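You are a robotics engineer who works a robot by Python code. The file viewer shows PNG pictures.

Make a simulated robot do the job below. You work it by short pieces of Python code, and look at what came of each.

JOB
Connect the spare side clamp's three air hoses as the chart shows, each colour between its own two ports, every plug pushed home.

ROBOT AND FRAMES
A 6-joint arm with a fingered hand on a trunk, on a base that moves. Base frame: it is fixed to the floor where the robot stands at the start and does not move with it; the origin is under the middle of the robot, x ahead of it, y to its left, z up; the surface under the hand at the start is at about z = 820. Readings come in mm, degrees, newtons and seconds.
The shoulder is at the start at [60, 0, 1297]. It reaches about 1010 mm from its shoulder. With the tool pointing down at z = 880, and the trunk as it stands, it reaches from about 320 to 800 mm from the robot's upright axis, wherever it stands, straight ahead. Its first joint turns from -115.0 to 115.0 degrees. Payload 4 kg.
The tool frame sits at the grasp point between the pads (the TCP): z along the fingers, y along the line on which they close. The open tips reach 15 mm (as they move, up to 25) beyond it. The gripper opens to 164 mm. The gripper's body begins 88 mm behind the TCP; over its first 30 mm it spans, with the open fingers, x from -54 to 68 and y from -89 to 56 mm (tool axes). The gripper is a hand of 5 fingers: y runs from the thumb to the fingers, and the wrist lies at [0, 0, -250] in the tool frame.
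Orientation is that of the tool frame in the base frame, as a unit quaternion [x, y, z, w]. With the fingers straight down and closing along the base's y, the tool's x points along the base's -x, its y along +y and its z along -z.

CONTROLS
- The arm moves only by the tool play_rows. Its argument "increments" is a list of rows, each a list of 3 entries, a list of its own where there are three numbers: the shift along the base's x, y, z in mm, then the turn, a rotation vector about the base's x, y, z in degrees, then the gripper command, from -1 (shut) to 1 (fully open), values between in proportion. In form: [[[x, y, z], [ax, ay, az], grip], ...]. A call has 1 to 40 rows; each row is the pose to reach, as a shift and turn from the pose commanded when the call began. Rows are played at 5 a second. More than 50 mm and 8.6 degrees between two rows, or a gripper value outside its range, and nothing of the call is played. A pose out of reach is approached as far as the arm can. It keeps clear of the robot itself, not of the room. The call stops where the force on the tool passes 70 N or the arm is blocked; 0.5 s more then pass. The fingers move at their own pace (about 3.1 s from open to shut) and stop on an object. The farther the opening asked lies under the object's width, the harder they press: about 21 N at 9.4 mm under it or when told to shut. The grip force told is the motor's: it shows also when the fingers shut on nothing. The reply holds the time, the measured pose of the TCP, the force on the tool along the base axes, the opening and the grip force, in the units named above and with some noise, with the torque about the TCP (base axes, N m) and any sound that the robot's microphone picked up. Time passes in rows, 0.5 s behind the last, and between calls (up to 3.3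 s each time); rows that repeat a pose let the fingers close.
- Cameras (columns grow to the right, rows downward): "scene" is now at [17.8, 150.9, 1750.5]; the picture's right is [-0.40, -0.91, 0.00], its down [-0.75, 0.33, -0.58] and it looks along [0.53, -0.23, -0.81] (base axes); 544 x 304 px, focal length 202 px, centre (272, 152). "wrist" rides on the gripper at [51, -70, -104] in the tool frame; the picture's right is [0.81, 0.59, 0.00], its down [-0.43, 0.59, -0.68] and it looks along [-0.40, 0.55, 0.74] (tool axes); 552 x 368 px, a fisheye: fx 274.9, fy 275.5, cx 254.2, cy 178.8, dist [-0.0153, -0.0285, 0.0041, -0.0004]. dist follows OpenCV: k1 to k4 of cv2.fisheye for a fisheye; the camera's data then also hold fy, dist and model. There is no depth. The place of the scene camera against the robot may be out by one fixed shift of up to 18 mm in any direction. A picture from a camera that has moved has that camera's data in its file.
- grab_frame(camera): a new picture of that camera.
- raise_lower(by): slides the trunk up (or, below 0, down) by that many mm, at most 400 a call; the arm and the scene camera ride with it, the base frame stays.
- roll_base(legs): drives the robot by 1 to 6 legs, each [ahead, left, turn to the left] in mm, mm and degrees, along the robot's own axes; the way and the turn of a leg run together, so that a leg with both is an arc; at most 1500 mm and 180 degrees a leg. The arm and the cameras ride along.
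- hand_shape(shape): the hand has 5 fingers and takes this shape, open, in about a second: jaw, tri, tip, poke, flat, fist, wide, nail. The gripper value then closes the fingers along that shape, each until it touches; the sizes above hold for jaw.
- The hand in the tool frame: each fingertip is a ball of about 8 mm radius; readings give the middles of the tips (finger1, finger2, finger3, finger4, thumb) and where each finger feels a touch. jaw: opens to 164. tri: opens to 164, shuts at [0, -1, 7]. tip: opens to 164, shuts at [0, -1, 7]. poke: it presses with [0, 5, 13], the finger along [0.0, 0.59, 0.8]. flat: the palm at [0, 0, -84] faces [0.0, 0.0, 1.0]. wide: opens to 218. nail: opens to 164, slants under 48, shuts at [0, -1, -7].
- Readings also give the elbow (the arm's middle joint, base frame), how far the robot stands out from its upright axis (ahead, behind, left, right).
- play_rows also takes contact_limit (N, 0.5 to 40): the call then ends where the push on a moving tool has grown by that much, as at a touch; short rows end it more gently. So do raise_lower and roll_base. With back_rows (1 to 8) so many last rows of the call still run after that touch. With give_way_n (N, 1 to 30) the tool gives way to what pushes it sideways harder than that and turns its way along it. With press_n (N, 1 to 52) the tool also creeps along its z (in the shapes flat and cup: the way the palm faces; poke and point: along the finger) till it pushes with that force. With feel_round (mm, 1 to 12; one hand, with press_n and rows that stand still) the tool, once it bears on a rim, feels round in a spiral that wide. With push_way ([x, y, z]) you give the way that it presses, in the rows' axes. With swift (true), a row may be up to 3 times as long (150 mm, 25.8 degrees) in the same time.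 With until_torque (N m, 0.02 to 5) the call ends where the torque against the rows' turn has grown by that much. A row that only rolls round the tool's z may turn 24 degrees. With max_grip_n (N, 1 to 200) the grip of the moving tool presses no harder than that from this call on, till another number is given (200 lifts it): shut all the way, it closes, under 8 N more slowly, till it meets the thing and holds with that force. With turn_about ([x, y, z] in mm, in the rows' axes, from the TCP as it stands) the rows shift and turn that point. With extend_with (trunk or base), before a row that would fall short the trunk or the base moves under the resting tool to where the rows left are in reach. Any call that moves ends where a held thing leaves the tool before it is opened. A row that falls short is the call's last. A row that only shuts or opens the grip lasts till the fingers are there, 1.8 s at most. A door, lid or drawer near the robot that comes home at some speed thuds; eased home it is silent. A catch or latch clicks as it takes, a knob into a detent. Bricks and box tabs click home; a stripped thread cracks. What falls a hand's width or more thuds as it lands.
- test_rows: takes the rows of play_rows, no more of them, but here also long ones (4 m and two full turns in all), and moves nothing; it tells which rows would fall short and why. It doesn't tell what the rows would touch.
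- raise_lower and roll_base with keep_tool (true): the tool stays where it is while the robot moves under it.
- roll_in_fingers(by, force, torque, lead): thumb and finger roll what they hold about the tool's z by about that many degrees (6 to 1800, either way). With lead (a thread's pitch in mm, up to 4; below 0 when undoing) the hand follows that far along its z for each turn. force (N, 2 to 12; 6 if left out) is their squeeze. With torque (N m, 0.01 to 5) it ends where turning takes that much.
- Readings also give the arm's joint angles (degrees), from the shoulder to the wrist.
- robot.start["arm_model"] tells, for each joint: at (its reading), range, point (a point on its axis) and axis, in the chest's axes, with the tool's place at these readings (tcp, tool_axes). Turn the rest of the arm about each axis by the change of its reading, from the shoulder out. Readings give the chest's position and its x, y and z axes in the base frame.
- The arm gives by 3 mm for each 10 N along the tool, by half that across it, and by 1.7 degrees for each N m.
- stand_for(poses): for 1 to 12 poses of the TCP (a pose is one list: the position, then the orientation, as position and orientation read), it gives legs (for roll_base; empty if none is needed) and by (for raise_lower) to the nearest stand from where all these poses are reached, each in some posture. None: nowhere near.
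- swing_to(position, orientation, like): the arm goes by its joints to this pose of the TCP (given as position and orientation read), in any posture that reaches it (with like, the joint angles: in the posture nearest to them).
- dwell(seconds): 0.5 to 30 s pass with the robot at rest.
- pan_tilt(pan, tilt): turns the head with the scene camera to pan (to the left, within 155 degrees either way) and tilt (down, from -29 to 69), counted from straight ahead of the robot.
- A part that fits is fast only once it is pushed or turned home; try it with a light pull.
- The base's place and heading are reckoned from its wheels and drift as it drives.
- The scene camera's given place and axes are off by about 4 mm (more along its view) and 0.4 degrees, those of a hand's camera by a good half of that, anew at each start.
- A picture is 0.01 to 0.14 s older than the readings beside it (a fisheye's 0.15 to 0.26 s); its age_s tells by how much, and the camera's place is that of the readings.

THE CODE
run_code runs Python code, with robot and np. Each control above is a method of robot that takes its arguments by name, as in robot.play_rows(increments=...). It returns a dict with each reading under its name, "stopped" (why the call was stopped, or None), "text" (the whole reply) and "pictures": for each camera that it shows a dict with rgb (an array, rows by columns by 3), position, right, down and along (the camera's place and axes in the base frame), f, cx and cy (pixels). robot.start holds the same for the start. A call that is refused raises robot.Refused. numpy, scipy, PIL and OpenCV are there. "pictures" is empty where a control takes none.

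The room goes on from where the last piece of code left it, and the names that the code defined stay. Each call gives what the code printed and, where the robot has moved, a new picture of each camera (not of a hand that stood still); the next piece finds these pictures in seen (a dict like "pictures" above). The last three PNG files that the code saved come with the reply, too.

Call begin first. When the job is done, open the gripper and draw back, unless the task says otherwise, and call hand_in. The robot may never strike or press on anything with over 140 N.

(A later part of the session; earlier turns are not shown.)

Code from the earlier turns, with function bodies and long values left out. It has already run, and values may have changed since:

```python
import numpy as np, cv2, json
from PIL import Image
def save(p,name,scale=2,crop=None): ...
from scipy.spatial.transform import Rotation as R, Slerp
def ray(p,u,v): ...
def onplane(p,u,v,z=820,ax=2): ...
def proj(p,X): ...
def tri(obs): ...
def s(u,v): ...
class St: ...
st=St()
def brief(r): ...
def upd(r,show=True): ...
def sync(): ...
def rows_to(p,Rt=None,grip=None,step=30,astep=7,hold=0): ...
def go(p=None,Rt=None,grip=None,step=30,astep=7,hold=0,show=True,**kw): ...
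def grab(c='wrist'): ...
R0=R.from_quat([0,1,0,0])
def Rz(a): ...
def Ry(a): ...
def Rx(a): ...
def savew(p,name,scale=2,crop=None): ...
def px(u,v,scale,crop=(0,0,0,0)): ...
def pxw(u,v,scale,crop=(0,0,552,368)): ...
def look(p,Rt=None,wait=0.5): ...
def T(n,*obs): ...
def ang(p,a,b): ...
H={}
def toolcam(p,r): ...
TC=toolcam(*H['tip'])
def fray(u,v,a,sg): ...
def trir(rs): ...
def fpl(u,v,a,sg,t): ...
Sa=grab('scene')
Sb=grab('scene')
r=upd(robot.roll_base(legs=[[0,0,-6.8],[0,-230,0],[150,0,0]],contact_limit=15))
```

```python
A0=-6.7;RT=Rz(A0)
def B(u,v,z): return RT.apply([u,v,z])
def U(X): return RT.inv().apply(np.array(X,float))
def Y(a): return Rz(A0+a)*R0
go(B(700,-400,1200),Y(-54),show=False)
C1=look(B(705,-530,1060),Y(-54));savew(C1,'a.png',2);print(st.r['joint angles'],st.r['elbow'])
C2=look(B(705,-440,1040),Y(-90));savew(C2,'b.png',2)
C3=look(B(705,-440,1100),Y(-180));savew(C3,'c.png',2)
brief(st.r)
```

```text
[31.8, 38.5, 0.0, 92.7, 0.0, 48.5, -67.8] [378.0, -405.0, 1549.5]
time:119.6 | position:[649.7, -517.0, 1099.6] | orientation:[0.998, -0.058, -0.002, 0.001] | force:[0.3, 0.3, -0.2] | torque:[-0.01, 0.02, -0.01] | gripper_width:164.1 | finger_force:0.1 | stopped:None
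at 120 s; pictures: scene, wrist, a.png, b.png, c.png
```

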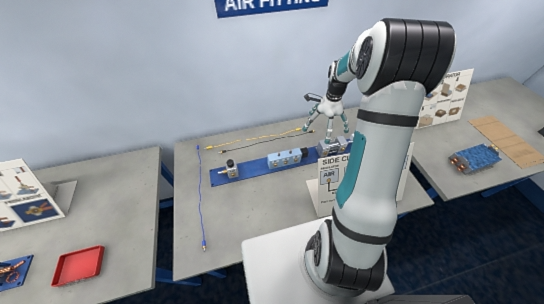

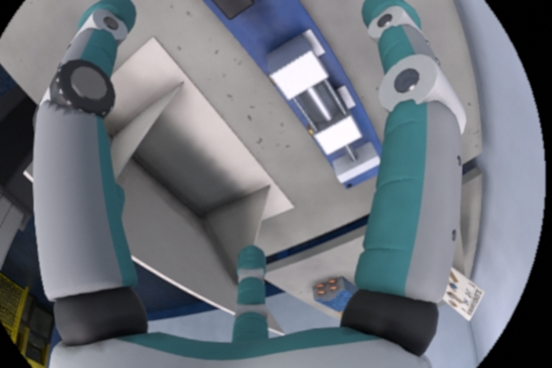

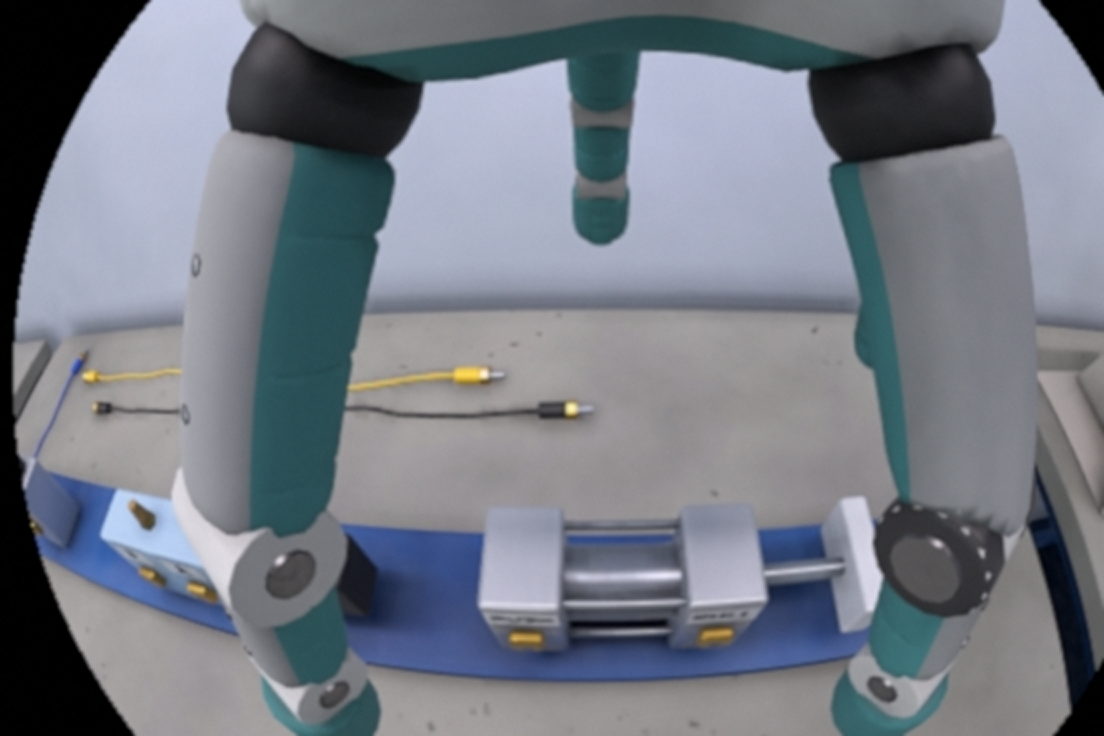

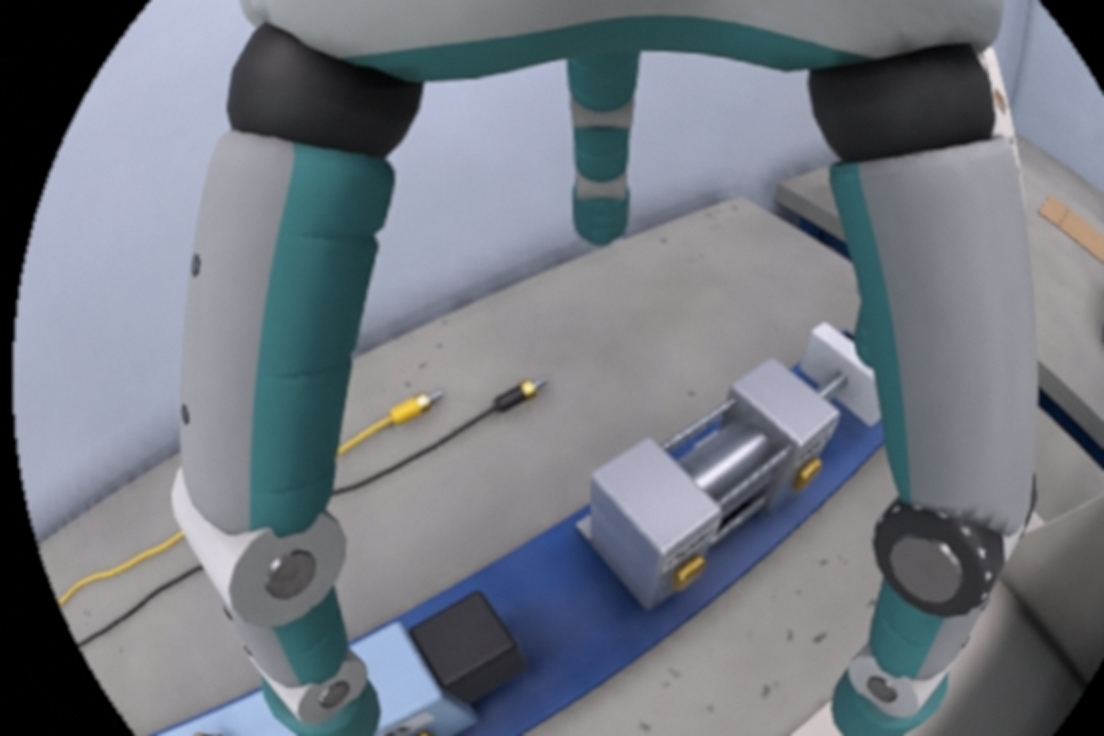

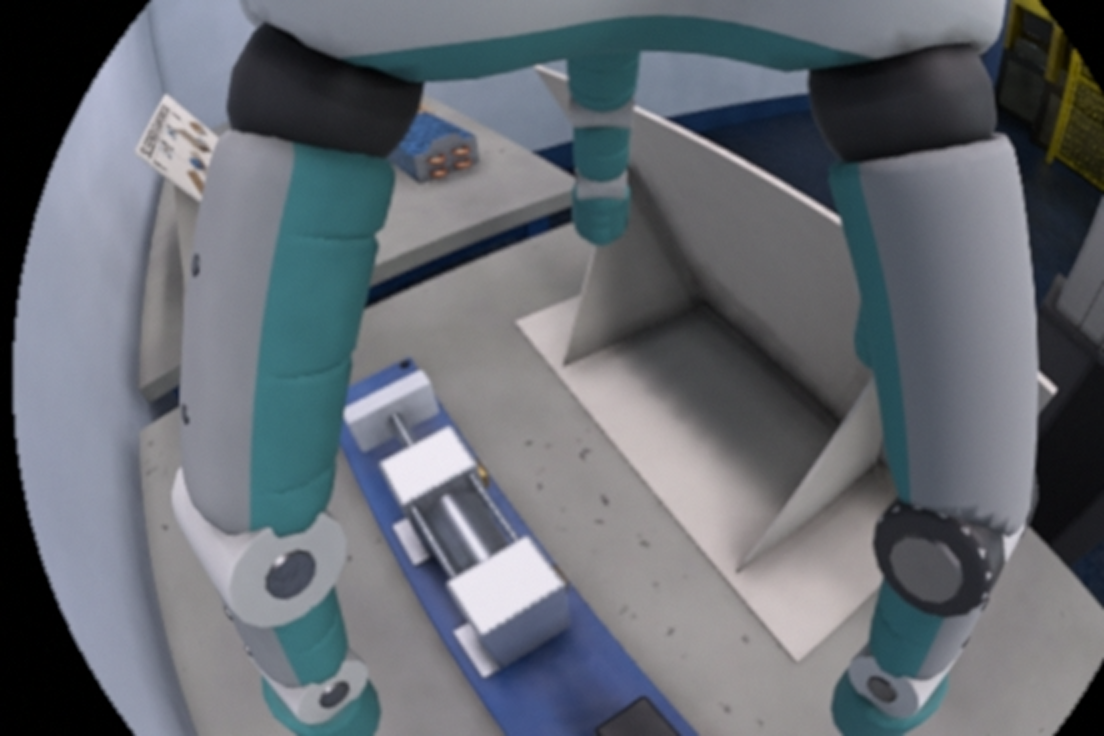

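```python
def TU(n,*obs):
    X,e=tri([(p,*pxw(u,v,2)) for p,u,v in obs]);print(n,U(X),e);return U(X)
TU('b1 FL',(C1,480,607),(C2,663,548),(C3,566,583))
TU('b1 RL',(C1,488,507),(C2,591,476),(C3,479,635))
TU('b1 FR',(C1,561,606),(C2,720,508),(C3,527,537))
TU('b1 RR',(C1,561,507),(C2,650,438),(C3,447,583))
TU('b2 FL',(C1,683,606),(C2,799,444))
TU('b2 FR',(C1,767,600),(C2,839,411),(C3,452,427))
TU('b2 RR',(C1,750,505),(C2,773,359),(C3,379,463))
TU('PUSH',(C1,526,641),(C2,692,574))
TU('PULL',(C1,715,638),(C2,811,474))
TU('ytip',(C1,505,374),(C2,441,395));TU('yrear',(C1,455,376),(C2,393,416))
TU('ktip',(C1,594,409),(C2,547,381));TU('krear',(C1,539,409),(C2,497,405))
for n,u,v in [('foot L',797,660),('foot R',516,321),('fin L',738,572),('fin R',565,364)]: print(n,U(onplane(C3,*pxw(u,v,2),z=823)))
for n,u,v in [('top R',536,66),('top L',1056,389)]: print(n,U(onplane(C3,*pxw(u,v,2),z=1092)))
TU('sol',(C2,480,592),(C3,640,697))
Sn=grab('scene');save(Sn,'a.png',5,(170,110,400,270))
```

```text
b1 FL [ 702.5 -476.3  910.5] [[0.0, 1.0], [2.5, -3.3], [1.7, 2.7]]
b1 RL [ 759.3 -475.5  907.6] [[-1.1, -0.2], [3.0, -0.4], [-0.3, 1.8]]
b1 FR [ 704.2 -515.   907.6] [[0.3, -0.6], [2.7, -1.5], [1.3, 2.4]]
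b1 RR [ 759.4 -514.1  908.5] [[-0.5, -0.6], [3.1, -0.8], [0.5, 2.3]]
b2 FL [ 700.3 -572.2  920.2] [[-0.0, 0.4], [-0.2, -0.3]]
b2 FR [ 703.3 -615.9  909.9] [[0.4, -0.3], [2.1, -1.8], [0.9, 2.5]]
b2 RR [ 759.7 -616.8  908.1] [[-0.9, -0.1], [2.6, -0.7], [-0.4, 1.8]]
PUSH [ 693.1 -495.6  877.6] [[0.1, -0.8], [0.5, 0.7]]
PULL [ 693.5 -595.1  878.7] [[0.0, -0.5], [0.3, 0.4]]
ytip [ 929.6 -455.7  827.3] [[0.0, -0.7], [0.3, 0.7]]
yrear [ 925.8 -413.4  831.6] [[0.0, 0.5], [-0.3, -0.5]]
ktip [ 890.  -530.8  830.4] [[0.0, -0.6], [0.3, 0.6]]
krear [ 892.7 -487.2  827.8] [[-0.0, -0.1], [0.1, 0.1]]
foot L [ 593.8 -349.   823. ]
foot R [ 568.8 -770.8  823. ]
fin L [ 579.2 -431.3  823. ]
fin R [ 562.1 -687.3  823. ]
top R [ 536.6 -752.8 1092. ]
top L [ 558.4 -346.9 1092. ]
sol [ 717.  -394.4  949.6] [[3.2, -2.3], [2.2, 2.3]]
at 120 s; pictures: a.png
```

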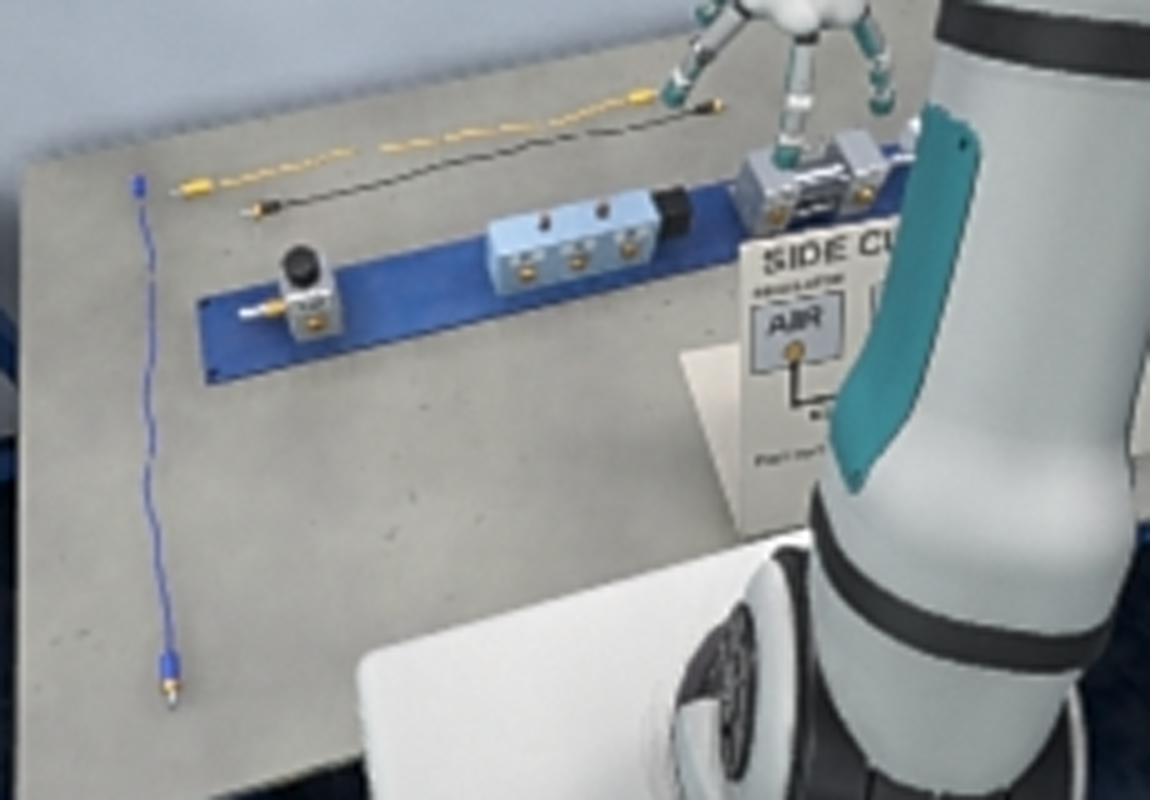

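```python
go(B(705,-330,1100),Y(-90),show=False)
CAL=[]
def lookr(p,Rt):
    im=look(p,Rt);r=robot.dwell(seconds=0.5);upd(r,False);im=grab();return im,r
for (u,v,z,a) in [(680,-250,990,-54),(640,-200,965,-54),(640,-190,965,-95),(650,-250,975,-20),(620,-120,960,-110),(620,-20,950,-54),(640,-60,960,-5),(640,30,960,-100)]:
    CAL.append(lookr(B(u,v,z),Y(a)))
    q=toolcam(*CAL[-1]);print(q['position'],q['along']*100,np.array(CAL[-1][1]['position'])-st.p)
def sheet(ps,name,n=3,scale=1.0):
    ims=[p['rgb'][::-1,::-1] for p in ps]
    while len(ims)%n: ims.append(ims[0]*0)
    im=np.vstack([np.hstack(ims[i:i+n]) for i in range(0,len(ims),n)])
    Image.fromarray(cv2.resize(im,None,fx=scale,fy=scale,interpolation=cv2.INTER_CUBIC)).save(name)
sheet([c[0] for c in CAL],'a.png')
```

```text
[  50.   -70.4 -103.7] [-39.9  54.8  73.5] [-1.2  1.   0.7]
[  49.5  -72.2 -105.2] [-39.8  54.7  73.7] [0.5 2.4 0.5]
[  50.7  -71.  -103.5] [-39.7  55.   73.5] [ 0.5 -0.5  1.1]
[  50.2  -70.5 -103.2] [-39.8  54.9  73.5] [ 0.  -1.   1.6]
[  51.3  -69.8 -105.3] [-40.   54.8  73.4] [-0.1  0.4  0.3]
[  49.4  -69.  -103.6] [-39.8  54.8  73.6] [-1.7  0.5  0.4]
[  51.3  -70.8 -104.4] [-39.9  54.9  73.4] [-0.1 -0.6  0.9]
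[  51.   -69.5 -104.9] [-39.7  55.   73.4] [ 0.2 -0.9  0. ]
at 146 s; pictures: scene, wrist, a.png
```

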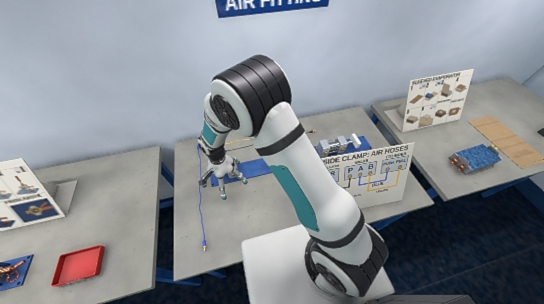

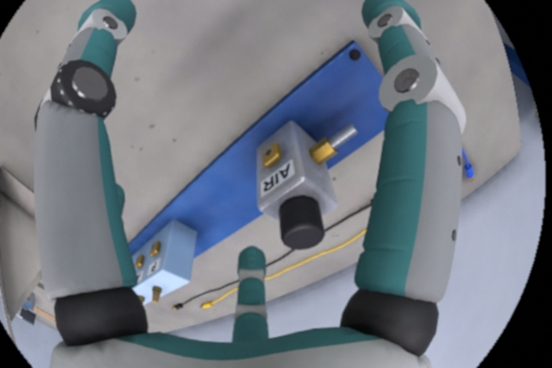

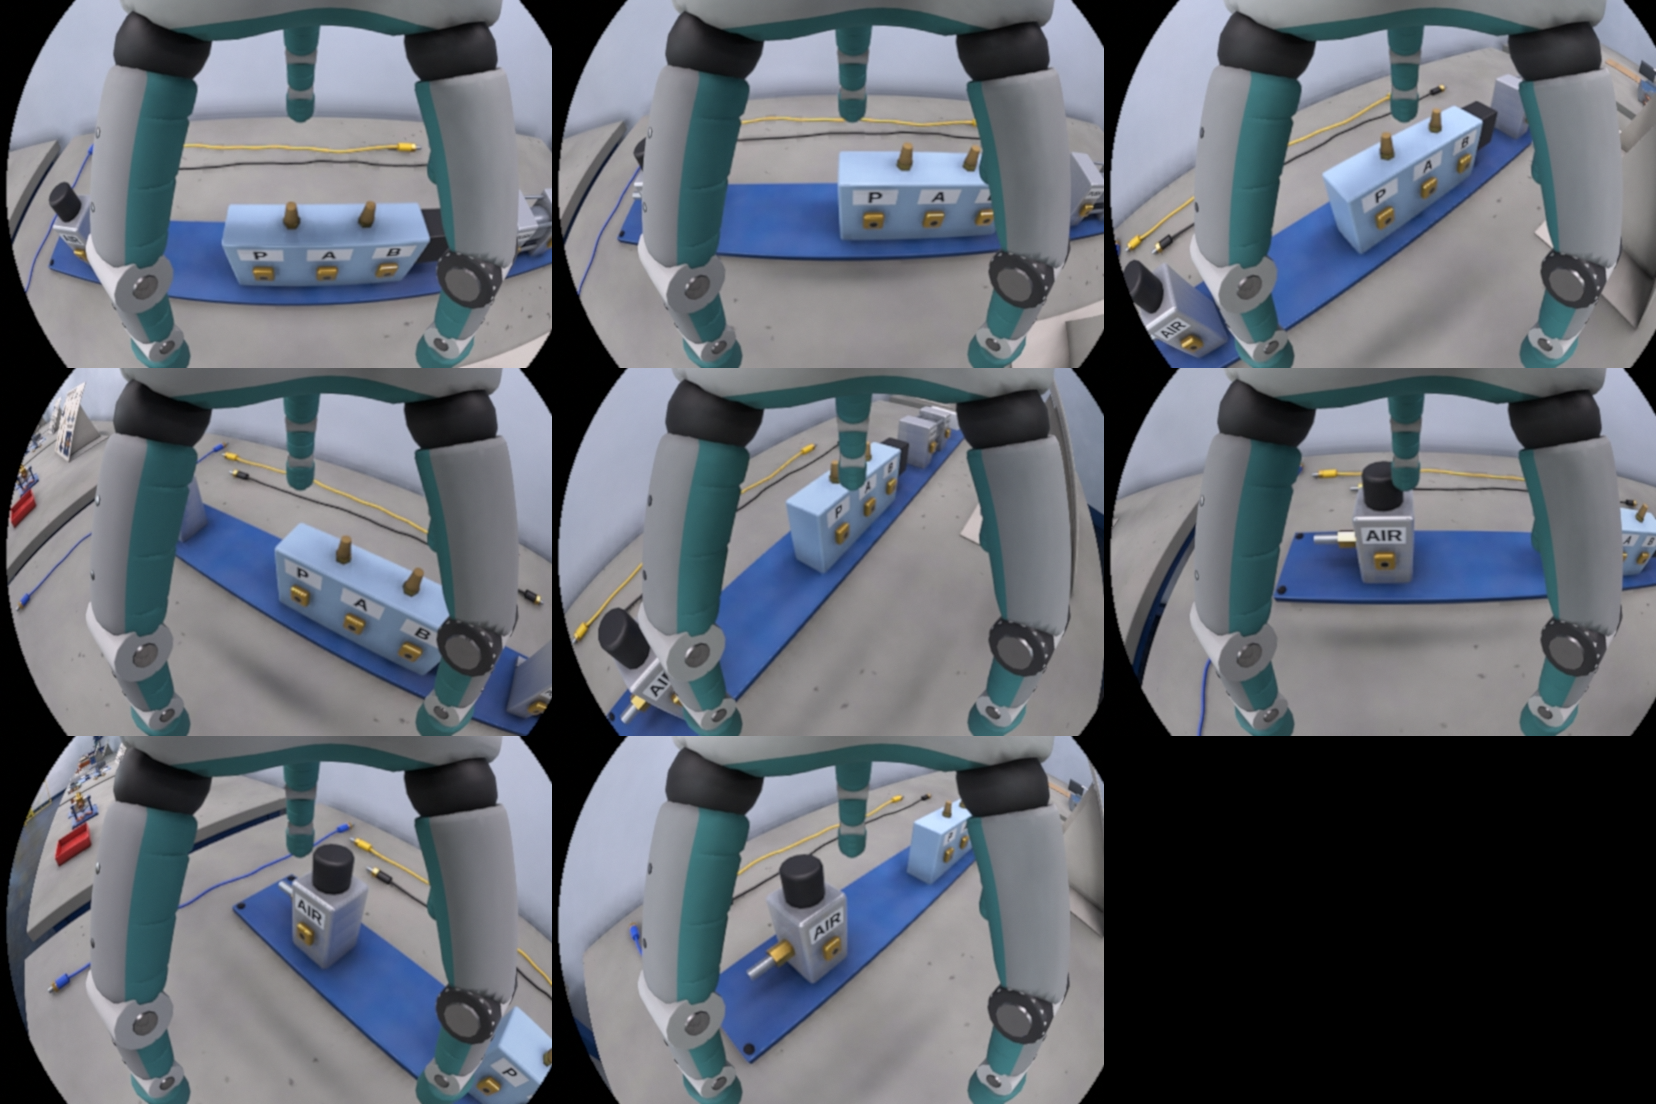

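```python
def rect(p,c,e1,e2,w,h,res):
    # c centre (base), e1 right, e2 down; w,h mm ; res px/mm
    xs=(np.arange(int(w*res))+.5)/res-w/2;ys=(np.arange(int(h*res))+.5)/res-h/2
    X=c+xs[None,:,None]*e1+ys[:,None,None]*e2
    uv=proj(p,X).astype(np.float32)
    return cv2.remap(p['rgb'],uv[...,0],uv[...,1],cv2.INTER_CUBIC)
eu,ev,ez=B(1,0,0),B(0,1,0),np.array([0,0,1.])
ports=dict(AIR=[696,-9,870],P=[696,-224,870],A=[696,-279,870],B=[696,-334,870],PUSH=[696,-496,870],PULL=[696,-596,870])
rows=[]
for n in('AIR','P','A','B'):
    row=[]
    for p,r in CAL:
        im=rect(p,B(*ports[n]),-ev,-ez,36,36,5).copy()
        cv2.drawMarker(im,(90,90),(255,0,0),cv2.MARKER_CROSS,12,1)
        row.append(im)
    rows.append(np.hstack(row))
Image.fromarray(np.vstack(rows)).save('a.png')
```

```text
at 146 s; pictures: a.png
```

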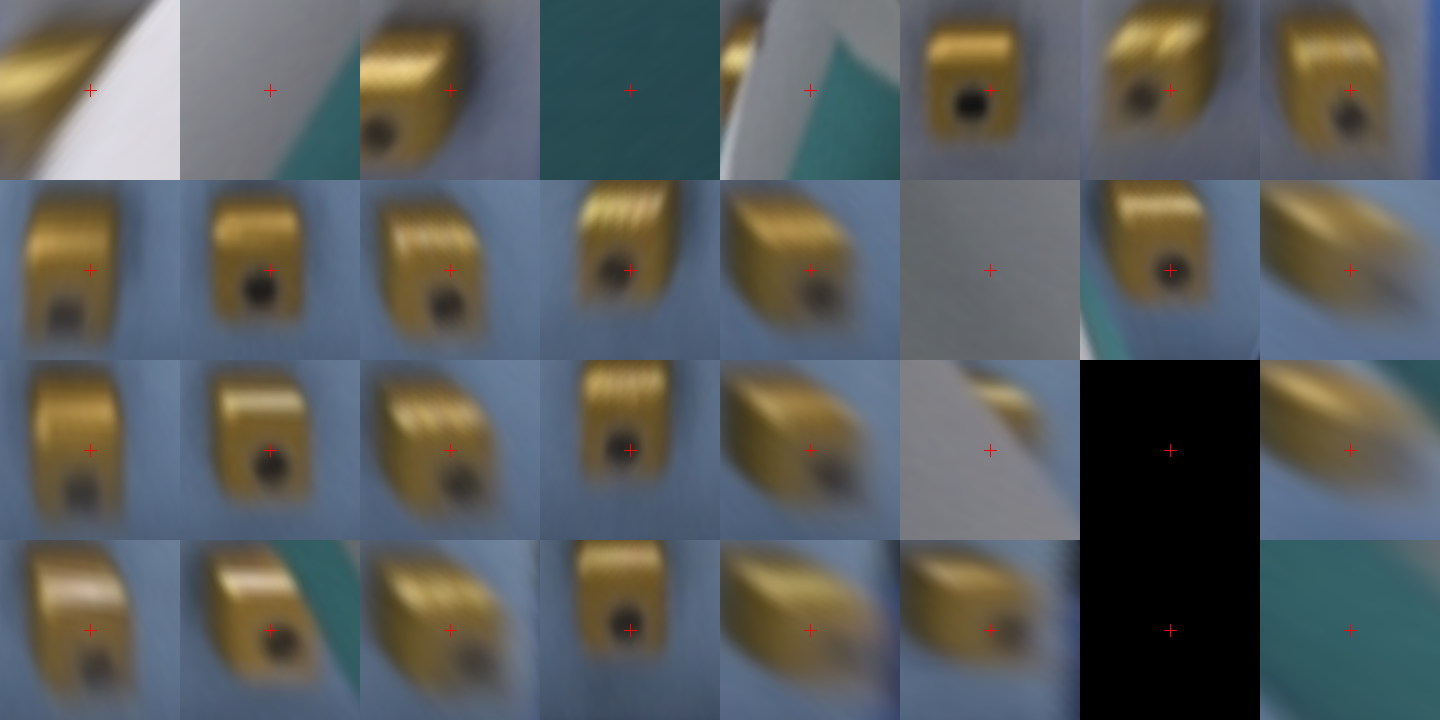

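```python
from scipy.optimize import least_squares
from scipy import ndimage as ndi
views=[c[0] for c in CAL]+[C1,C2,C3]
holes={'AIR':{2:(379,134),5:(972,104),6:(1142,100),7:(1350,119)},
'P':{0:(66,316),1:(260,290),2:(447,304),3:(615,272),4:(820,296),6:(1173,270)},
'A':{0:(81,494),1:(271,467),2:(461,484),3:(622,449),4:(832,476)},
'B':{0:(96,668),1:(282,643),2:(473,662),3:(626,625),5:(1011,633)}}
obs=[];pts=[];names=[]
for j,(n,d) in enumerate(holes.items()):
    pts.append(B(*ports[n]));names.append(n)
    for i,(x,y) in d.items():
        X=B(*ports[n])-ev*((x%180+.5)/5-18)-ez*((y%180+.5)/5-18)
        obs.append((i,j,proj(views[i],X)))
def specks(p):
    g=p['rgb'].astype(float);gr=g.mean(2)
    d=ndi.gaussian_filter(gr,0.9)-ndi.median_filter(gr,11)
    bg=ndi.uniform_filter(g,(13,13,1));sat=bg.max(2)-bg.min(2)
    sm=ndi.median_filter(gr,7);rng=ndi.maximum_filter(sm,15)-ndi.minimum_filter(sm,15)
    m=(d==ndi.minimum_filter(d,7))&(d<-9)&(sat<16)&(rng<14)&(bg.mean(2)>105)
    out=[]
    for y,x in zip(*np.nonzero(m)):
        if not(4<x<547 and 4<y<363): continue
        w=np.clip(-d[y-3:y+4,x-3:x+4]+0.4*d[y,x],0,None);yy,xx=np.mgrid[-3:4,-3:4]
        out.append((x+(w*xx).sum()/w.sum(),y+(w*yy).sum()/w.sum()))
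    return out
allp=[]
for i,p in enumerate(views):
    for uv in specks(p):
        X=onplane(p,*uv);Xu=U(X)
        if 330<Xu[0]<1000 and -880<Xu[1]<290 and np.linalg.norm(X-p['position'])<480 and ray(p,*uv)[1][2]<0: allp.append((i,np.array(uv),X))
used=set()
for a,(i,uv,X) in enumerate(allp):
    if a in used: continue
    grp=[b for b,(k,_,Xb) in enumerate(allp) if b not in used and np.linalg.norm(Xb-X)<6.5]
    if len(set(allp[b][0] for b in grp))==len(grp)>=2:
        j=len(pts);pts.append(X);names.append('s')
        for b in grp: used.add(b);obs.append((allp[b][0],j,allp[b][1]))
print(len(pts),len(obs))
def corr(p,x):
    M=np.array([p['right'],p['down'],p['along']]).T
    u_,s_,v_=np.linalg.svd(M);M=u_@v_
    q=dict(p);q['position']=np.array(p['position'])+M@x[:3]
    M2=M@R.from_rotvec(x[3:6],degrees=True).as_matrix()
    q['right'],q['down'],q['along']=M2.T
    return q
def res(x):
    P=x[7:].reshape(-1,3);vs=[corr(p,x[:6]) for p in views]
    e=[proj(vs[i],P[j])-uv for i,j,uv in obs]
    return np.concatenate([np.ravel(e),x[:3]/3*.5,x[3:6]/.3*.5,[(P[j,2]-x[6]) for j in range(len(P)) if names[j]=='s']])
x0=np.concatenate([np.zeros(6),[820],np.ravel(pts)])
sol=least_squares(res,x0,loss='soft_l1',f_scale=.7)
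print(np.round(sol.x[:7],2).tolist(),np.sqrt(np.mean(res(x0)**2)),np.sqrt(np.mean(sol.fun[:2*len(obs)]**2)))
for j in range(4): print(names[j],U(sol.x[7+3*j:10+3*j]))
e=sol.fun[:2*len(obs)].reshape(-1,2)
for i in range(len(views)):
    ee=e[[k for k,o in enumerate(obs) if o[0]==i]]
    if len(ee): print(i,len(ee),ee.mean(0),ee.std(0))
```

```text
17 61
[3.21, 2.98, 1.91, 0.1, -0.16, 0.1, 824.74] 1.8153735395015498 0.48236571824795166
AIR [692.9  -3.7 874.9]
P [ 693.5 -218.7  874.6]
A [ 693.7 -273.6  874.4]
B [ 694.3 -328.9  874.1]
0 8 [-0.4  0.3] [0.2 0.1]
1 9 [0.  0.3] [0.3 0.4]
2 6 [0.2 0.2] [0.1 0.2]
3 7 [ 0.9 -0.5] [0.2 0.5]
4 8 [-0.1  0.1] [0.4 0.2]
5 7 [-0.2 -0. ] [0.2 0.3]
6 3 [-0.5  0.3] [0.3 0. ]
7 4 [-0.  -1.2] [0.2 0.1]
8 3 [-0.6  0. ] [0.2 0. ]
9 6 [ 0.3 -0.4] [0.2 0.2]
at 146 s; pictures: none, as the robot has not moved
```

```python
XC=sol.x[:6].copy()
go(B(540,-80,960),Y(0),show=False)
r=upd(robot.hand_shape(shape='tip'),False);st.grip=1
go(grip=-0.7,hold=6,show=False)
go(B(540,-80,860),hold=3)
print(st.r['fingertips'])
r=go(B(540,-80,825),step=2,contact_limit=3)
print(r['text'])
r=upd(robot.dwell(seconds=1));print(r['text'])
```

```text
time:155.4 | position:[526.6, -142.5, 860.6] | orientation:[0.06, 0.998, 0.001, -0.001] | force:[-0.5, 0.8, 0.1] | torque:[-0.01, -0.02, 0.02] | gripper_width:24.3 | finger_force:0.0 | stopped:None
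[[112.8, -35.7, -10.9], [12.4, 16.7, 7.8], [-12.4, 15.8, 7.1], [-113.4, -36.9, -10.8], [0.1, -21.2, 7.1]]
time:158.9 | position:[527.3, -141.8, 836.4] | orientation:[0.06, 0.998, 0.001, -0.001] | force:[-1.4, 0.3, 0.7] | torque:[0.01, 0.01, 0.01] | gripper_width:24.3 | finger_force:0.0 | stopped:stopped in row 15: the force on the tool changed by as much as was asked; the commanded pose now lies on the row's line, as far along as the tool got
   >> touch: [-, [13.1, 14.0, 15.6], -, -, -]
time: 158.9
position: [527.3, -141.8, 836.4]
orientation: [0.06, 0.998, 0.001, -0.001]
force: [-1.4, 0.3, 0.7]
torque: [0.01, 0.01, 0.01]
gripper_width: 24.3
finger_force: 0.0
shape: tip
fingertips: [[112.8, -35.7, -10.9], [12.4, 16.7, 7.8], [-12.4, 15.8, 7.1], [-113.4, -36.9, -10.8], [-0.2, -20.0, 7.2]]
touch: [-, [13.1, 14.0, 15.6], -, -, -]
joint angles: [-23.5, 51.0, 0.0, 125.9, 3.9, 3.1, -70.1]
elbow: [465.2, -162.0, 1491.6]
joints allow a turn about the tool's z of: [250.0, -110.0]
trunk travel left (down, up): [-825.0, 165.0]
robot x, y, heading: [116.9, -243.1, -6.5]
stands out: [517.0, 341.0, 309.0, 308.0]
chest position: [123.6, -240.6, 1297.3]
chest axes: [[0.9935, -0.114, -0.0013], [0.114, 0.9935, -0.0016], [0.0015, 0.0014, 1.0]]
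head pan, tilt: [-15.1, 55.0]
stopped in row 15: the force on the tool changed by as much as was asked; the commanded pose now lies on the row's line, as far along as the tool got
time:159.9 | position:[527.2, -141.9, 836.4] | orientation:[0.06, 0.998, 0.001, -0.001] | force:[-0.6, -0.5, 0.5] | torque:[0.01, -0.01, -0.03] | gripper_width:24.0 | finger_force:0.0 | stopped:None
   >> touch: [-, [9.7, 17.3, 16.1], -, -, -]
time: 159.9
position: [527.2, -141.9, 836.4]
orientation: [0.06, 0.998, 0.001, -0.001]
force: [-0.6, -0.5, 0.5]
mean force: [-0.23, 0.22, 0.29]
torque: [0.01, -0.01, -0.03]
gripper_width: 24.0
finger_force: 0.0
shape: tip
fingertips: [[112.8, -35.7, -10.9], [12.4, 16.7, 7.8], [-12.4, 15.8, 7.1], [-113.4, -36.9, -10.8], [-0.2, -20.0, 7.2]]
touch: [-, [9.7, 17.3, 16.1], -, -, -]
joint angles: [-23.5, 51.0, 0.0, 125.9, 3.8, 3.1, -70.0]
elbow: [465.2, -162.0, 1491.6]
trunk travel left (down, up): [-825.0, 165.0]
robot x, y, heading: [116.9, -243.2, -6.5]
stands out: [517.0, 341.0, 309.0, 308.0]
chest position: [123.6, -240.6, 1297.4]
chest axes: [[0.9935, -0.1139, -0.0013], [0.1139, 0.9935, -0.0016], [0.0015, 0.0014, 1.0]]
head pan, tilt: [-15.1, 55.0]
at 160 s; pictures: scene, wrist
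```

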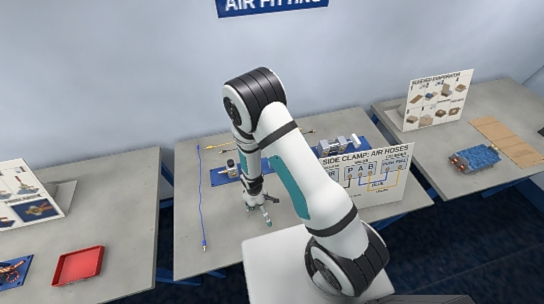

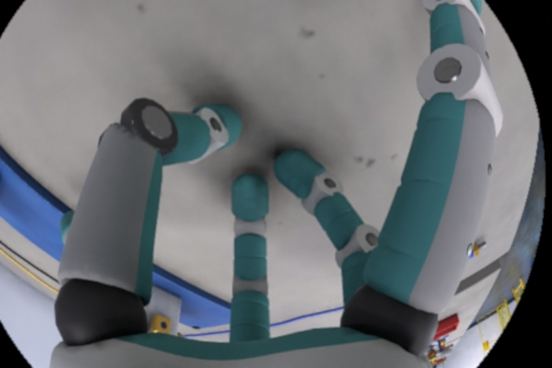

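```python
go(B(560,-80,960),show=False)
ZT=820.5
def res2(x): return np.concatenate([res(x),[(x[6]-ZT)*5]])
sol=least_squares(res2,sol.x,loss='soft_l1',f_scale=.7)
XC=sol.x[:6].copy();print(np.round(sol.x[:7],2).tolist(),np.sqrt(np.mean(sol.fun[:2*len(obs)]**2)))
for j in range(4): ports[names[j]]=U(sol.x[7+3*j:10+3*j]);print(names[j],ports[names[j]])
def cc(p): return corr(p,XC)
boxes=dict(valve=([702,-356,830],[742,-191,910]),reg=([701,-29,830],[751,21,910]),sol=([705,-392,850],[739,-356,900]),
 c1=([702,-516,830],[758,-476,906]),c2=([702,-616,830],[758,-576,906]),plate=([686,-720,820.5],[786,100,830]))
cyls=[([722,-246,910],[722,-246,933],5.5),([722,-301,910],[722,-301,933],5.5),([726,-4,910],[726,-4,938],16)]
def draw(p,scale=3,extra=()):
    p=cc(p);im=cv2.resize(p['rgb'],None,fx=scale,fy=scale,interpolation=cv2.INTER_CUBIC)
    def line(a,b,col):
        X=RT.apply(np.linspace(a,b,12));uv=(proj(p,X)+.5)*scale-.5
        cv2.polylines(im,[np.round(uv).astype(np.int32)],False,col,1)
    for lo,hi in boxes.values():
        for ax in range(3):
            for s1 in(0,1):
                for s2 in(0,1):
                    a=np.array(lo,float);o=[k for k in range(3) if k!=ax]
                    if s1:a[o[0]]=hi[o[0]]
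                    if s2:a[o[1]]=hi[o[1]]
                    b=a.copy();b[ax]=hi[ax];line(a,b,(255,0,0))
    for a,b,rr in cyls: line(a,b,(0,255,0))
    for a,b in extra: line(a,b,(255,0,255))
    return im[::-1,::-1]
Image.fromarray(np.vstack([draw(CAL[2][0])[250:850,500:1300],draw(CAL[0][0])[500:950,550:1350]])).save('a.png')
Image.fromarray(np.vstack([draw(CAL[7][0])[250:850,400:1200],draw(C2)[450:1100,500:1300]])).save('b.png')
```

```text
[3.19, 0.19, 4.99, 0.12, -0.16, 0.1, 820.5] 0.4836358862361328
AIR [692.9  -3.7 870.7]
P [ 693.5 -218.7  870.4]
A [ 693.7 -273.6  870.2]
B [ 694.3 -328.9  869.9]
at 161 s; pictures: scene, wrist, a.png, b.png
```

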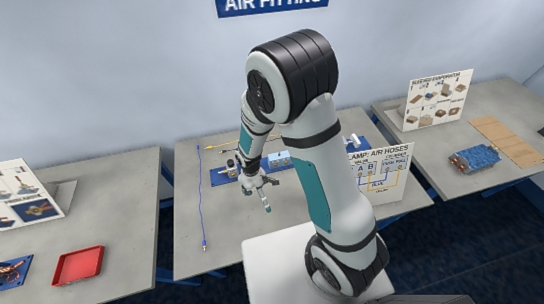

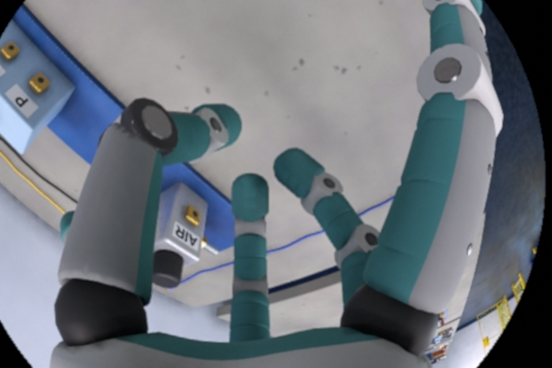

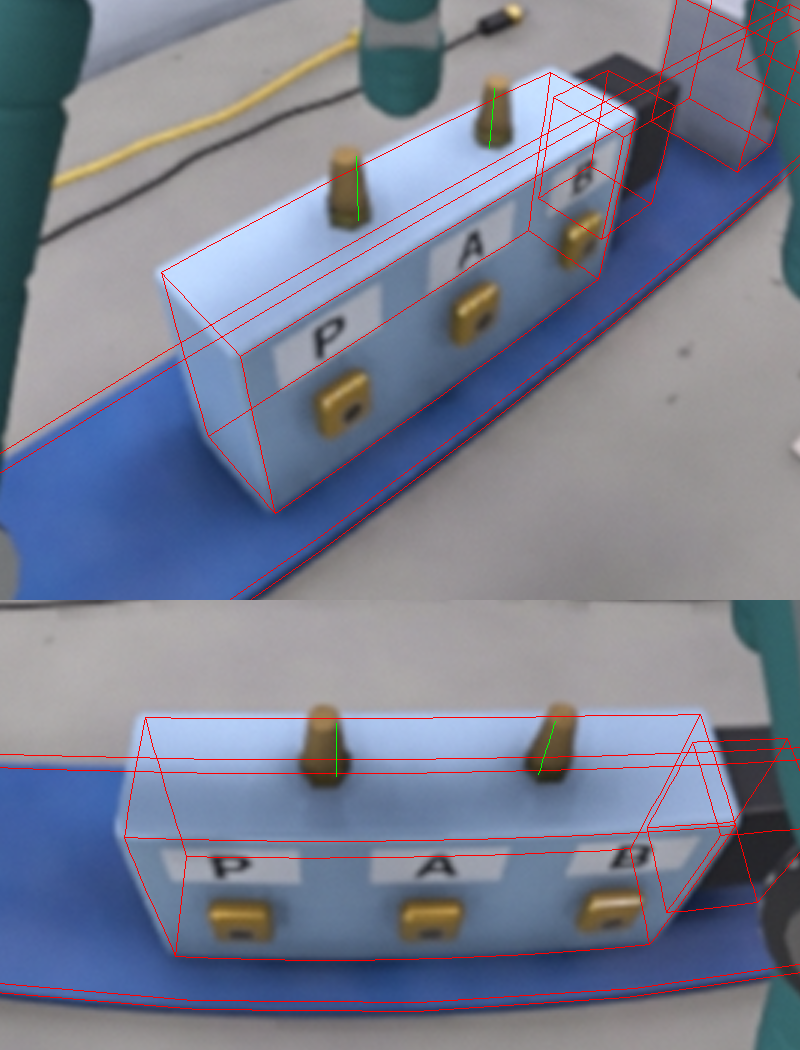

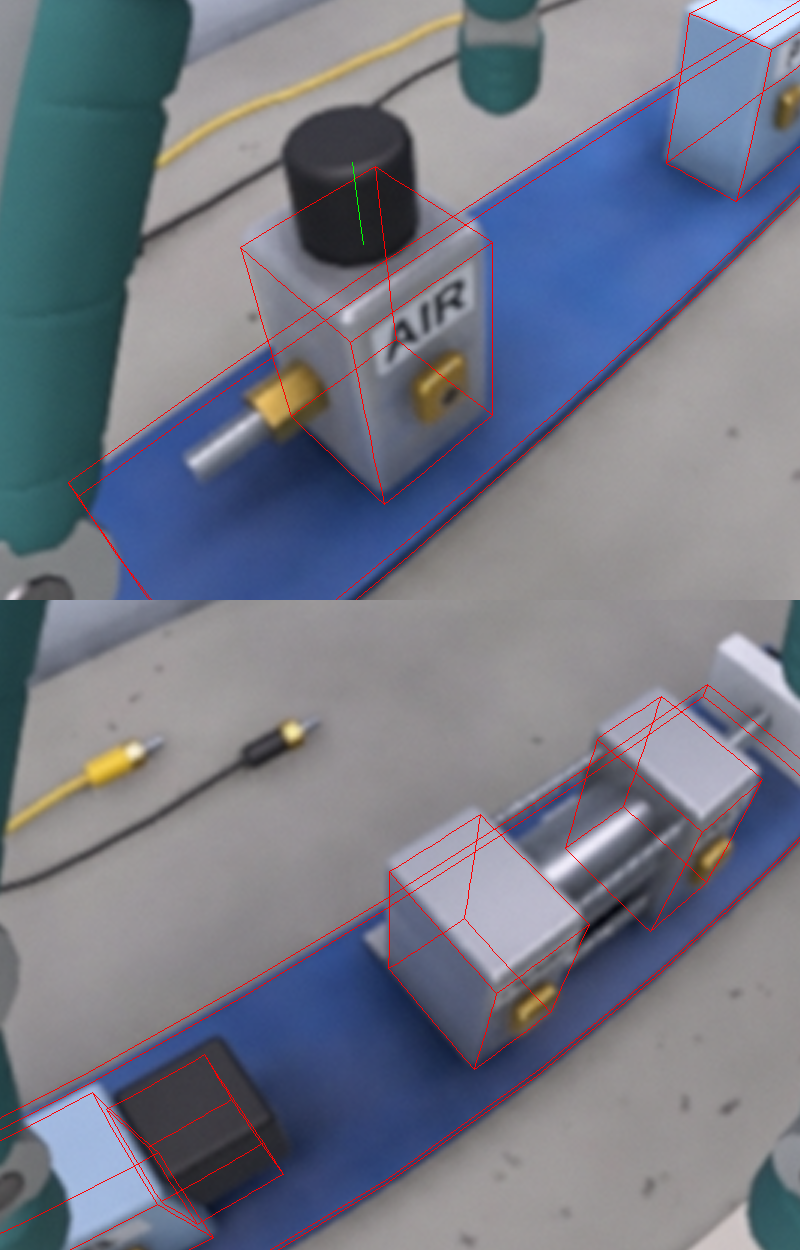

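```python
boxes=dict(valve=([701.5,-359,830],[742,-189,910.5]),reg=([701,-29,830],[751,21,915]),sol=([704,-395,850],[740,-359,905]),
 c1=([702,-516,830],[758,-476,910]),c2=([702,-616,830],[758,-576,910]),rods=([706,-576,845],[755,-516,904]),rod=([725,-660,868],[737,-616,882]),pad=([700,-675,840],[762,-658,905]),
 plate=([686,-720,820.5],[786,100,830.5]),table=([324,-897,780],[1024,303,820.5]),
 inlet=([717,21,862],[735,60,880]))
cyls=[([722,-243.6,910],[722,-243.6,930],5.5),([722,-303.6,910],[722,-303.6,930],5.5),([726,-4,910],[726,-4,930],16)]
def hand_pts(r0=15):
    P=[];N=[]
    for n,a,sp in[('f1',-18,1),('f2',54,0),('f3',126,0),('f4',198,1),('th',270,0)]:
        k=(r0-15)
        ch=[(46,-92),(84,-50),(106,-24),(118,-10)] if sp else [(46,-92),(51+.5*k,-37),(29+.8*k,-11),(r0,6.5)]
        ch=np.array(ch,float)
        for i in range(3):
            for t in np.linspace(0,1,12):
                q=ch[i]*(1-t)+ch[i+1]*t
                P.append([q[0]*np.cos(np.radians(a)),q[0]*np.sin(np.radians(a)),q[1]]);N.append(n)
    return np.array(P),np.array(N)
HP,HN=hand_pts()
def dist_env(X):
    best=np.full(len(X),1e9);who=np.array(['']*len(X),dtype=object)
    for n,(lo,hi) in boxes.items():
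        q=np.maximum(np.array(lo)-X,X-np.array(hi));d=np.linalg.norm(np.maximum(q,0),axis=1)+np.minimum(q.max(1),0)
        who[d<best]=n;best=np.minimum(best,d)
    for a,b,rr in cyls:
        c=np.stack([np.full(len(X),a[0]),np.full(len(X),a[1]),np.clip(X[:,2],a[2],b[2])],1)
        d=np.linalg.norm(X-c,axis=1)-rr;who[d<best]='cyl';best=np.minimum(best,d)
    return best,who
def Rins(side,th,phi):
    # table-frame orientation; side -1: nose=-x tool (thumb right); th lean back; phi thumb side up
    Rb=R0 if side<0 else Rz(180)*R0
    return Rx(phi*side)*Ry(-th)*Rb
def clear(port,side,th,phi,g,back,HP=HP,HN=HN):
    Rm=Rins(side,th,phi)
    gp=np.array(ports[port],float)-[30-g+back,0,0]
    X=gp+Rm.apply(HP-[0,-1.5,7])
    d,w=dist_env(X);i=d.argmin();return d[i]-8.5,HN[i],w[i]
ports['PUSH']=[694.5,-496,870];ports['PULL']=[695,-596,870]
print(Rins(-1,10,10).apply([0,0,-1]),Rins(1,10,10).apply([0,0,-1]),Rins(-1,10,10).apply([0,-1,0]),Rins(1,10,10).apply([0,-1,0]))
for th in(0,5,8,12,18):
  for g in(6,10):
    s_=f'th {th} g {g}: '
    for port in ports:
        best=max(((min(clear(port,sd,th,ph,g,b)[0] for b in(0,8,16)),sd,ph) for sd in(-1,1) for ph in range(-30,46,5)))
        s_+=f'{port} {best[0]:.1f}({best[1]},{best[2]})  '
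    print(s_)
```

```text
[-0.2  0.2  1. ] [-0.2 -0.2  1. ] [ 0.  -1.   0.2] [0.  1.  0.2]
th 0 g 6: AIR -0.1(-1,-10)  P 1.9(-1,40)  A -5.2(1,0)  B -2.8(1,5)  PUSH 2.8(1,-10)  PULL 2.4(-1,-10)  
th 0 g 10: AIR -2.2(1,-5)  P 2.0(-1,35)  A -6.5(-1,-10)  B -4.7(1,0)  PUSH -0.2(1,-10)  PULL -0.7(-1,-10)  
th 5 g 6: AIR 2.7(1,-30)  P 5.3(-1,35)  A -2.3(1,5)  B -0.1(1,10)  PUSH 5.3(1,-5)  PULL 5.3(-1,-5)  
th 5 g 10: AIR -0.2(1,-5)  P 4.1(-1,40)  A -4.6(1,0)  B -2.2(1,5)  PUSH 2.2(1,-5)  PULL 1.8(-1,-5)  
th 8 g 6: AIR 4.7(1,-30)  P 7.5(-1,35)  A -0.3(1,35)  B 1.7(1,45)  PUSH 6.6(1,-5)  PULL 6.6(-1,-5)  
th 8 g 10: AIR 1.2(1,-5)  P 5.4(-1,40)  A -2.2(1,0)  B -0.3(-1,-15)  PUSH 4.3(1,-5)  PULL 3.8(-1,-5)  
th 12 g 6: AIR 7.4(1,-30)  P 10.8(-1,35)  A 3.1(1,10)  B 5.2(1,15)  PUSH 8.6(1,-5)  PULL 8.6(-1,-5)  
th 12 g 10: AIR 3.4(1,-30)  P 6.9(-1,40)  A 0.2(1,5)  B 2.5(-1,-15)  PUSH 6.2(-1,40)  PULL 5.8(-1,0)  
th 18 g 6: AIR 10.9(1,-20)  P 13.2(-1,40)  A 8.4(1,30)  B 10.3(1,45)  PUSH 13.2(-1,35)  PULL 11.9(-1,-5)  
th 18 g 10: AIR 7.2(1,-30)  P 9.2(-1,40)  A 4.6(1,10)  B 6.7(1,15)  PUSH 9.8(-1,30)  PULL 8.8(1,5)
at 161 s; pictures: none, as the robot has not moved
```

```python
go(B(640,-150,1150),Y(-45),show=False)
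r=upd(robot.roll_base(legs=[[60,0,0]],contact_limit=15));sync()
r=upd(robot.raise_lower(by=-110));sync()
print(r['robot x, y, heading'],U(r['chest position']),r['joint angles'])
go(B(780,-250,1060),Y(-70),show=False)
go(B(860,-480,1020),Y(-90),show=False)
K1=look(B(885,-495,920),Y(-90));print(st.r['joint angles'])
K2=look(B(885,-495,900),Y(-54));print(st.r['joint angles'])
def top(p,u,v,z,w=100,h=100,res=6,grid=10):
    im=rect(cc(p),B(u,v,z),-ev,-eu,w,h,res).copy()
    for k in range(int(np.ceil((v-w/2)/grid)),int((v+w/2)//grid)+1):
        x=int((v+w/2-k*grid)*res);im[:,min(x,im.shape[1]-1)]=im[:,min(x,im.shape[1]-1)]*.75
        if k%2==0: cv2.putText(im,str(k*grid),(x+2,12),0,.4,(255,0,0),1)
    for k in range(int(np.ceil((u-h/2)/grid)),int((u+h/2)//grid)+1):
        y=int((u+h/2-k*grid)*res);im[min(y,im.shape[0]-1)]=im[min(y,im.shape[0]-1)]*.75
        if k%2==0: cv2.putText(im,str(k*grid),(2,y-2),0,.4,(255,0,0),1)
    return im
Image.fromarray(np.hstack([top(K,890,-505,828) for K in(K1,K2)])).save('a.png')
```

```text
time:165.0 | position:[676.5, -231.8, 1149.2] | orientation:[0.436, 0.9, -0.001, 0.001] | force:[-0.2, -0.8, -0.1] | torque:[0.0, -0.02, -0.02] | gripper_width:23.8 | finger_force:0.1 | stopped:None
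time:166.9 | position:[677.1, -232.0, 1040.7] | orientation:[0.436, 0.9, -0.001, 0.001] | force:[-0.6, -0.6, -0.4] | torque:[-0.02, -0.01, 0.02] | gripper_width:23.8 | finger_force:0.1 | stopped:None
[178.3, -250.1, -6.4] [ 209.7 -224.  1189.7] [-9.7, 11.1, 0.0, 120.1, -0.2, 48.7, -35.2]
[23.7, 55.0, 0.0, 68.2, 0.0, 56.7, -23.7]
[23.7, 56.8, 0.0, 68.1, 0.0, 55.1, -59.9]
at 175 s; pictures: scene, wrist, a.png
```

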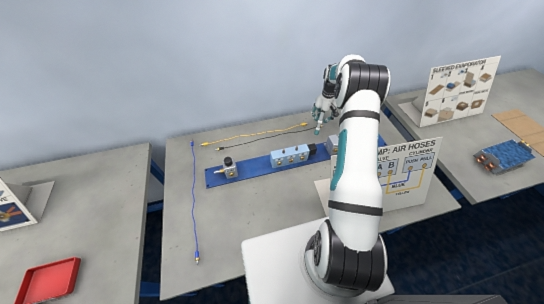

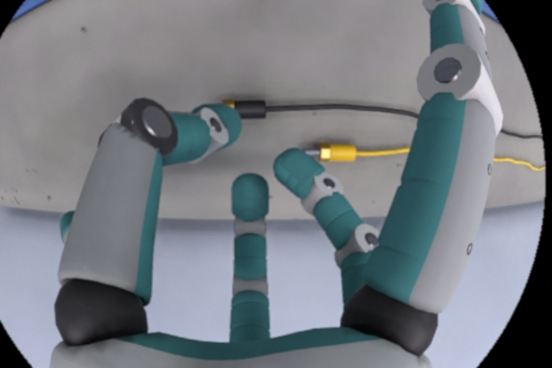

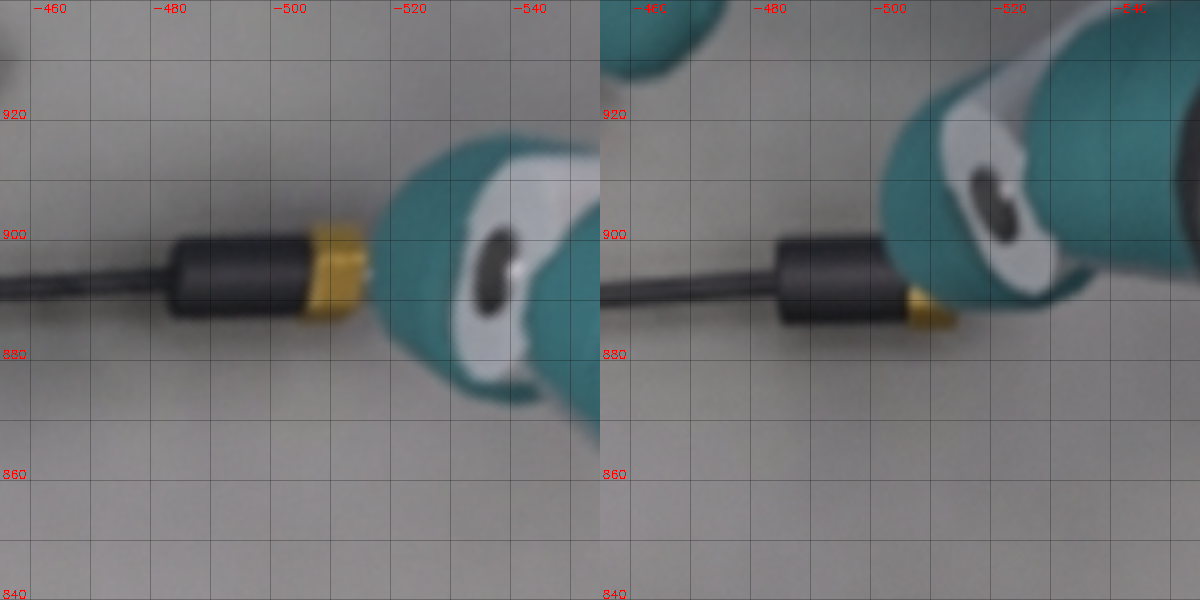

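```python
GP=np.array([0,-1.6,7.])
def Rp(psi,th,phi=0): return Rz(A0+psi)*Rx(-phi)*Ry(-th)*R0
def tcp_for(gp,Rt): return B(*gp)-Rt.apply(GP)
def gw(w): return w/82-1
def plugmodel(rear,psi,pitch=0):
    d=np.array([np.cos(np.radians(psi))*np.cos(np.radians(pitch)),np.sin(np.radians(psi))*np.cos(np.radians(pitch)),np.sin(np.radians(pitch))])
    return B(*rear),RT.apply(d)
def drawplug(p,rear,d,scale=6,half=45,marks=(),center=None):
    # p corrected picture; rear,d in base frame
    c=proj(p,rear+d*22 if center is None else center);x0=int(np.clip(c[0]-half*1.3,0,552-half*2.6));y0=int(np.clip(c[1]-half,0,368-2*half))
    im=cv2.resize(p['rgb'][y0:y0+2*half,x0:x0+int(2.6*half)],None,fx=scale,fy=scale,interpolation=cv2.INTER_CUBIC)
    def P(X): return np.round((proj(p,X)-[x0,y0]+.5)*scale*8-4).astype(np.int32)
    w=np.cross(d,rear+d*20-p['position']);w/=np.linalg.norm(w);w2=np.cross(d,w)
    a=np.linspace(0,2*np.pi,30)[:,None]
    for s0,s1,rr in[(0,22,7),(30,43.5,3.2)]:
        for sg in(1,-1): cv2.polylines(im,[P(np.array([rear+d*s0+sg*rr*w,rear+d*s1+sg*rr*w]))],False,(0,255,0),1,cv2.LINE_AA,3)
        for s in(s0,s1): cv2.polylines(im,[P(rear+d*s+rr*(np.cos(a)*w+np.sin(a)*w2))],False,(0,255,0),1,cv2.LINE_AA,3)
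    for M in marks: cv2.polylines(im,[P(M)],False,(255,0,0),1,cv2.LINE_AA,3)
    return im[::-1,::-1]
go(grip=gw(34),hold=3,show=False)
Rk=Rp(-90,9)
K3=look(tcp_for([893.7,-493.5,865],Rk),Rk)
K4=look(tcp_for([893.7,-493.5,848],Rk),Rk)
pm=plugmodel([893.7,-484.5,827.5],-90)
Image.fromarray(np.hstack([drawplug(cc(K),*pm) for K in(K3,K4)])).save('a.png');brief(st.r)
```

```text
time:178.4 | position:[830.9, -592.8, 854.3] | orientation:[0.744, 0.663, -0.059, 0.05] | force:[0.6, -0.4, -0.2] | torque:[0.0, 0.03, 0.0] | gripper_width:32.9 | finger_force:0.0 | stopped:None
at 178 s; pictures: scene, wrist, a.png
```

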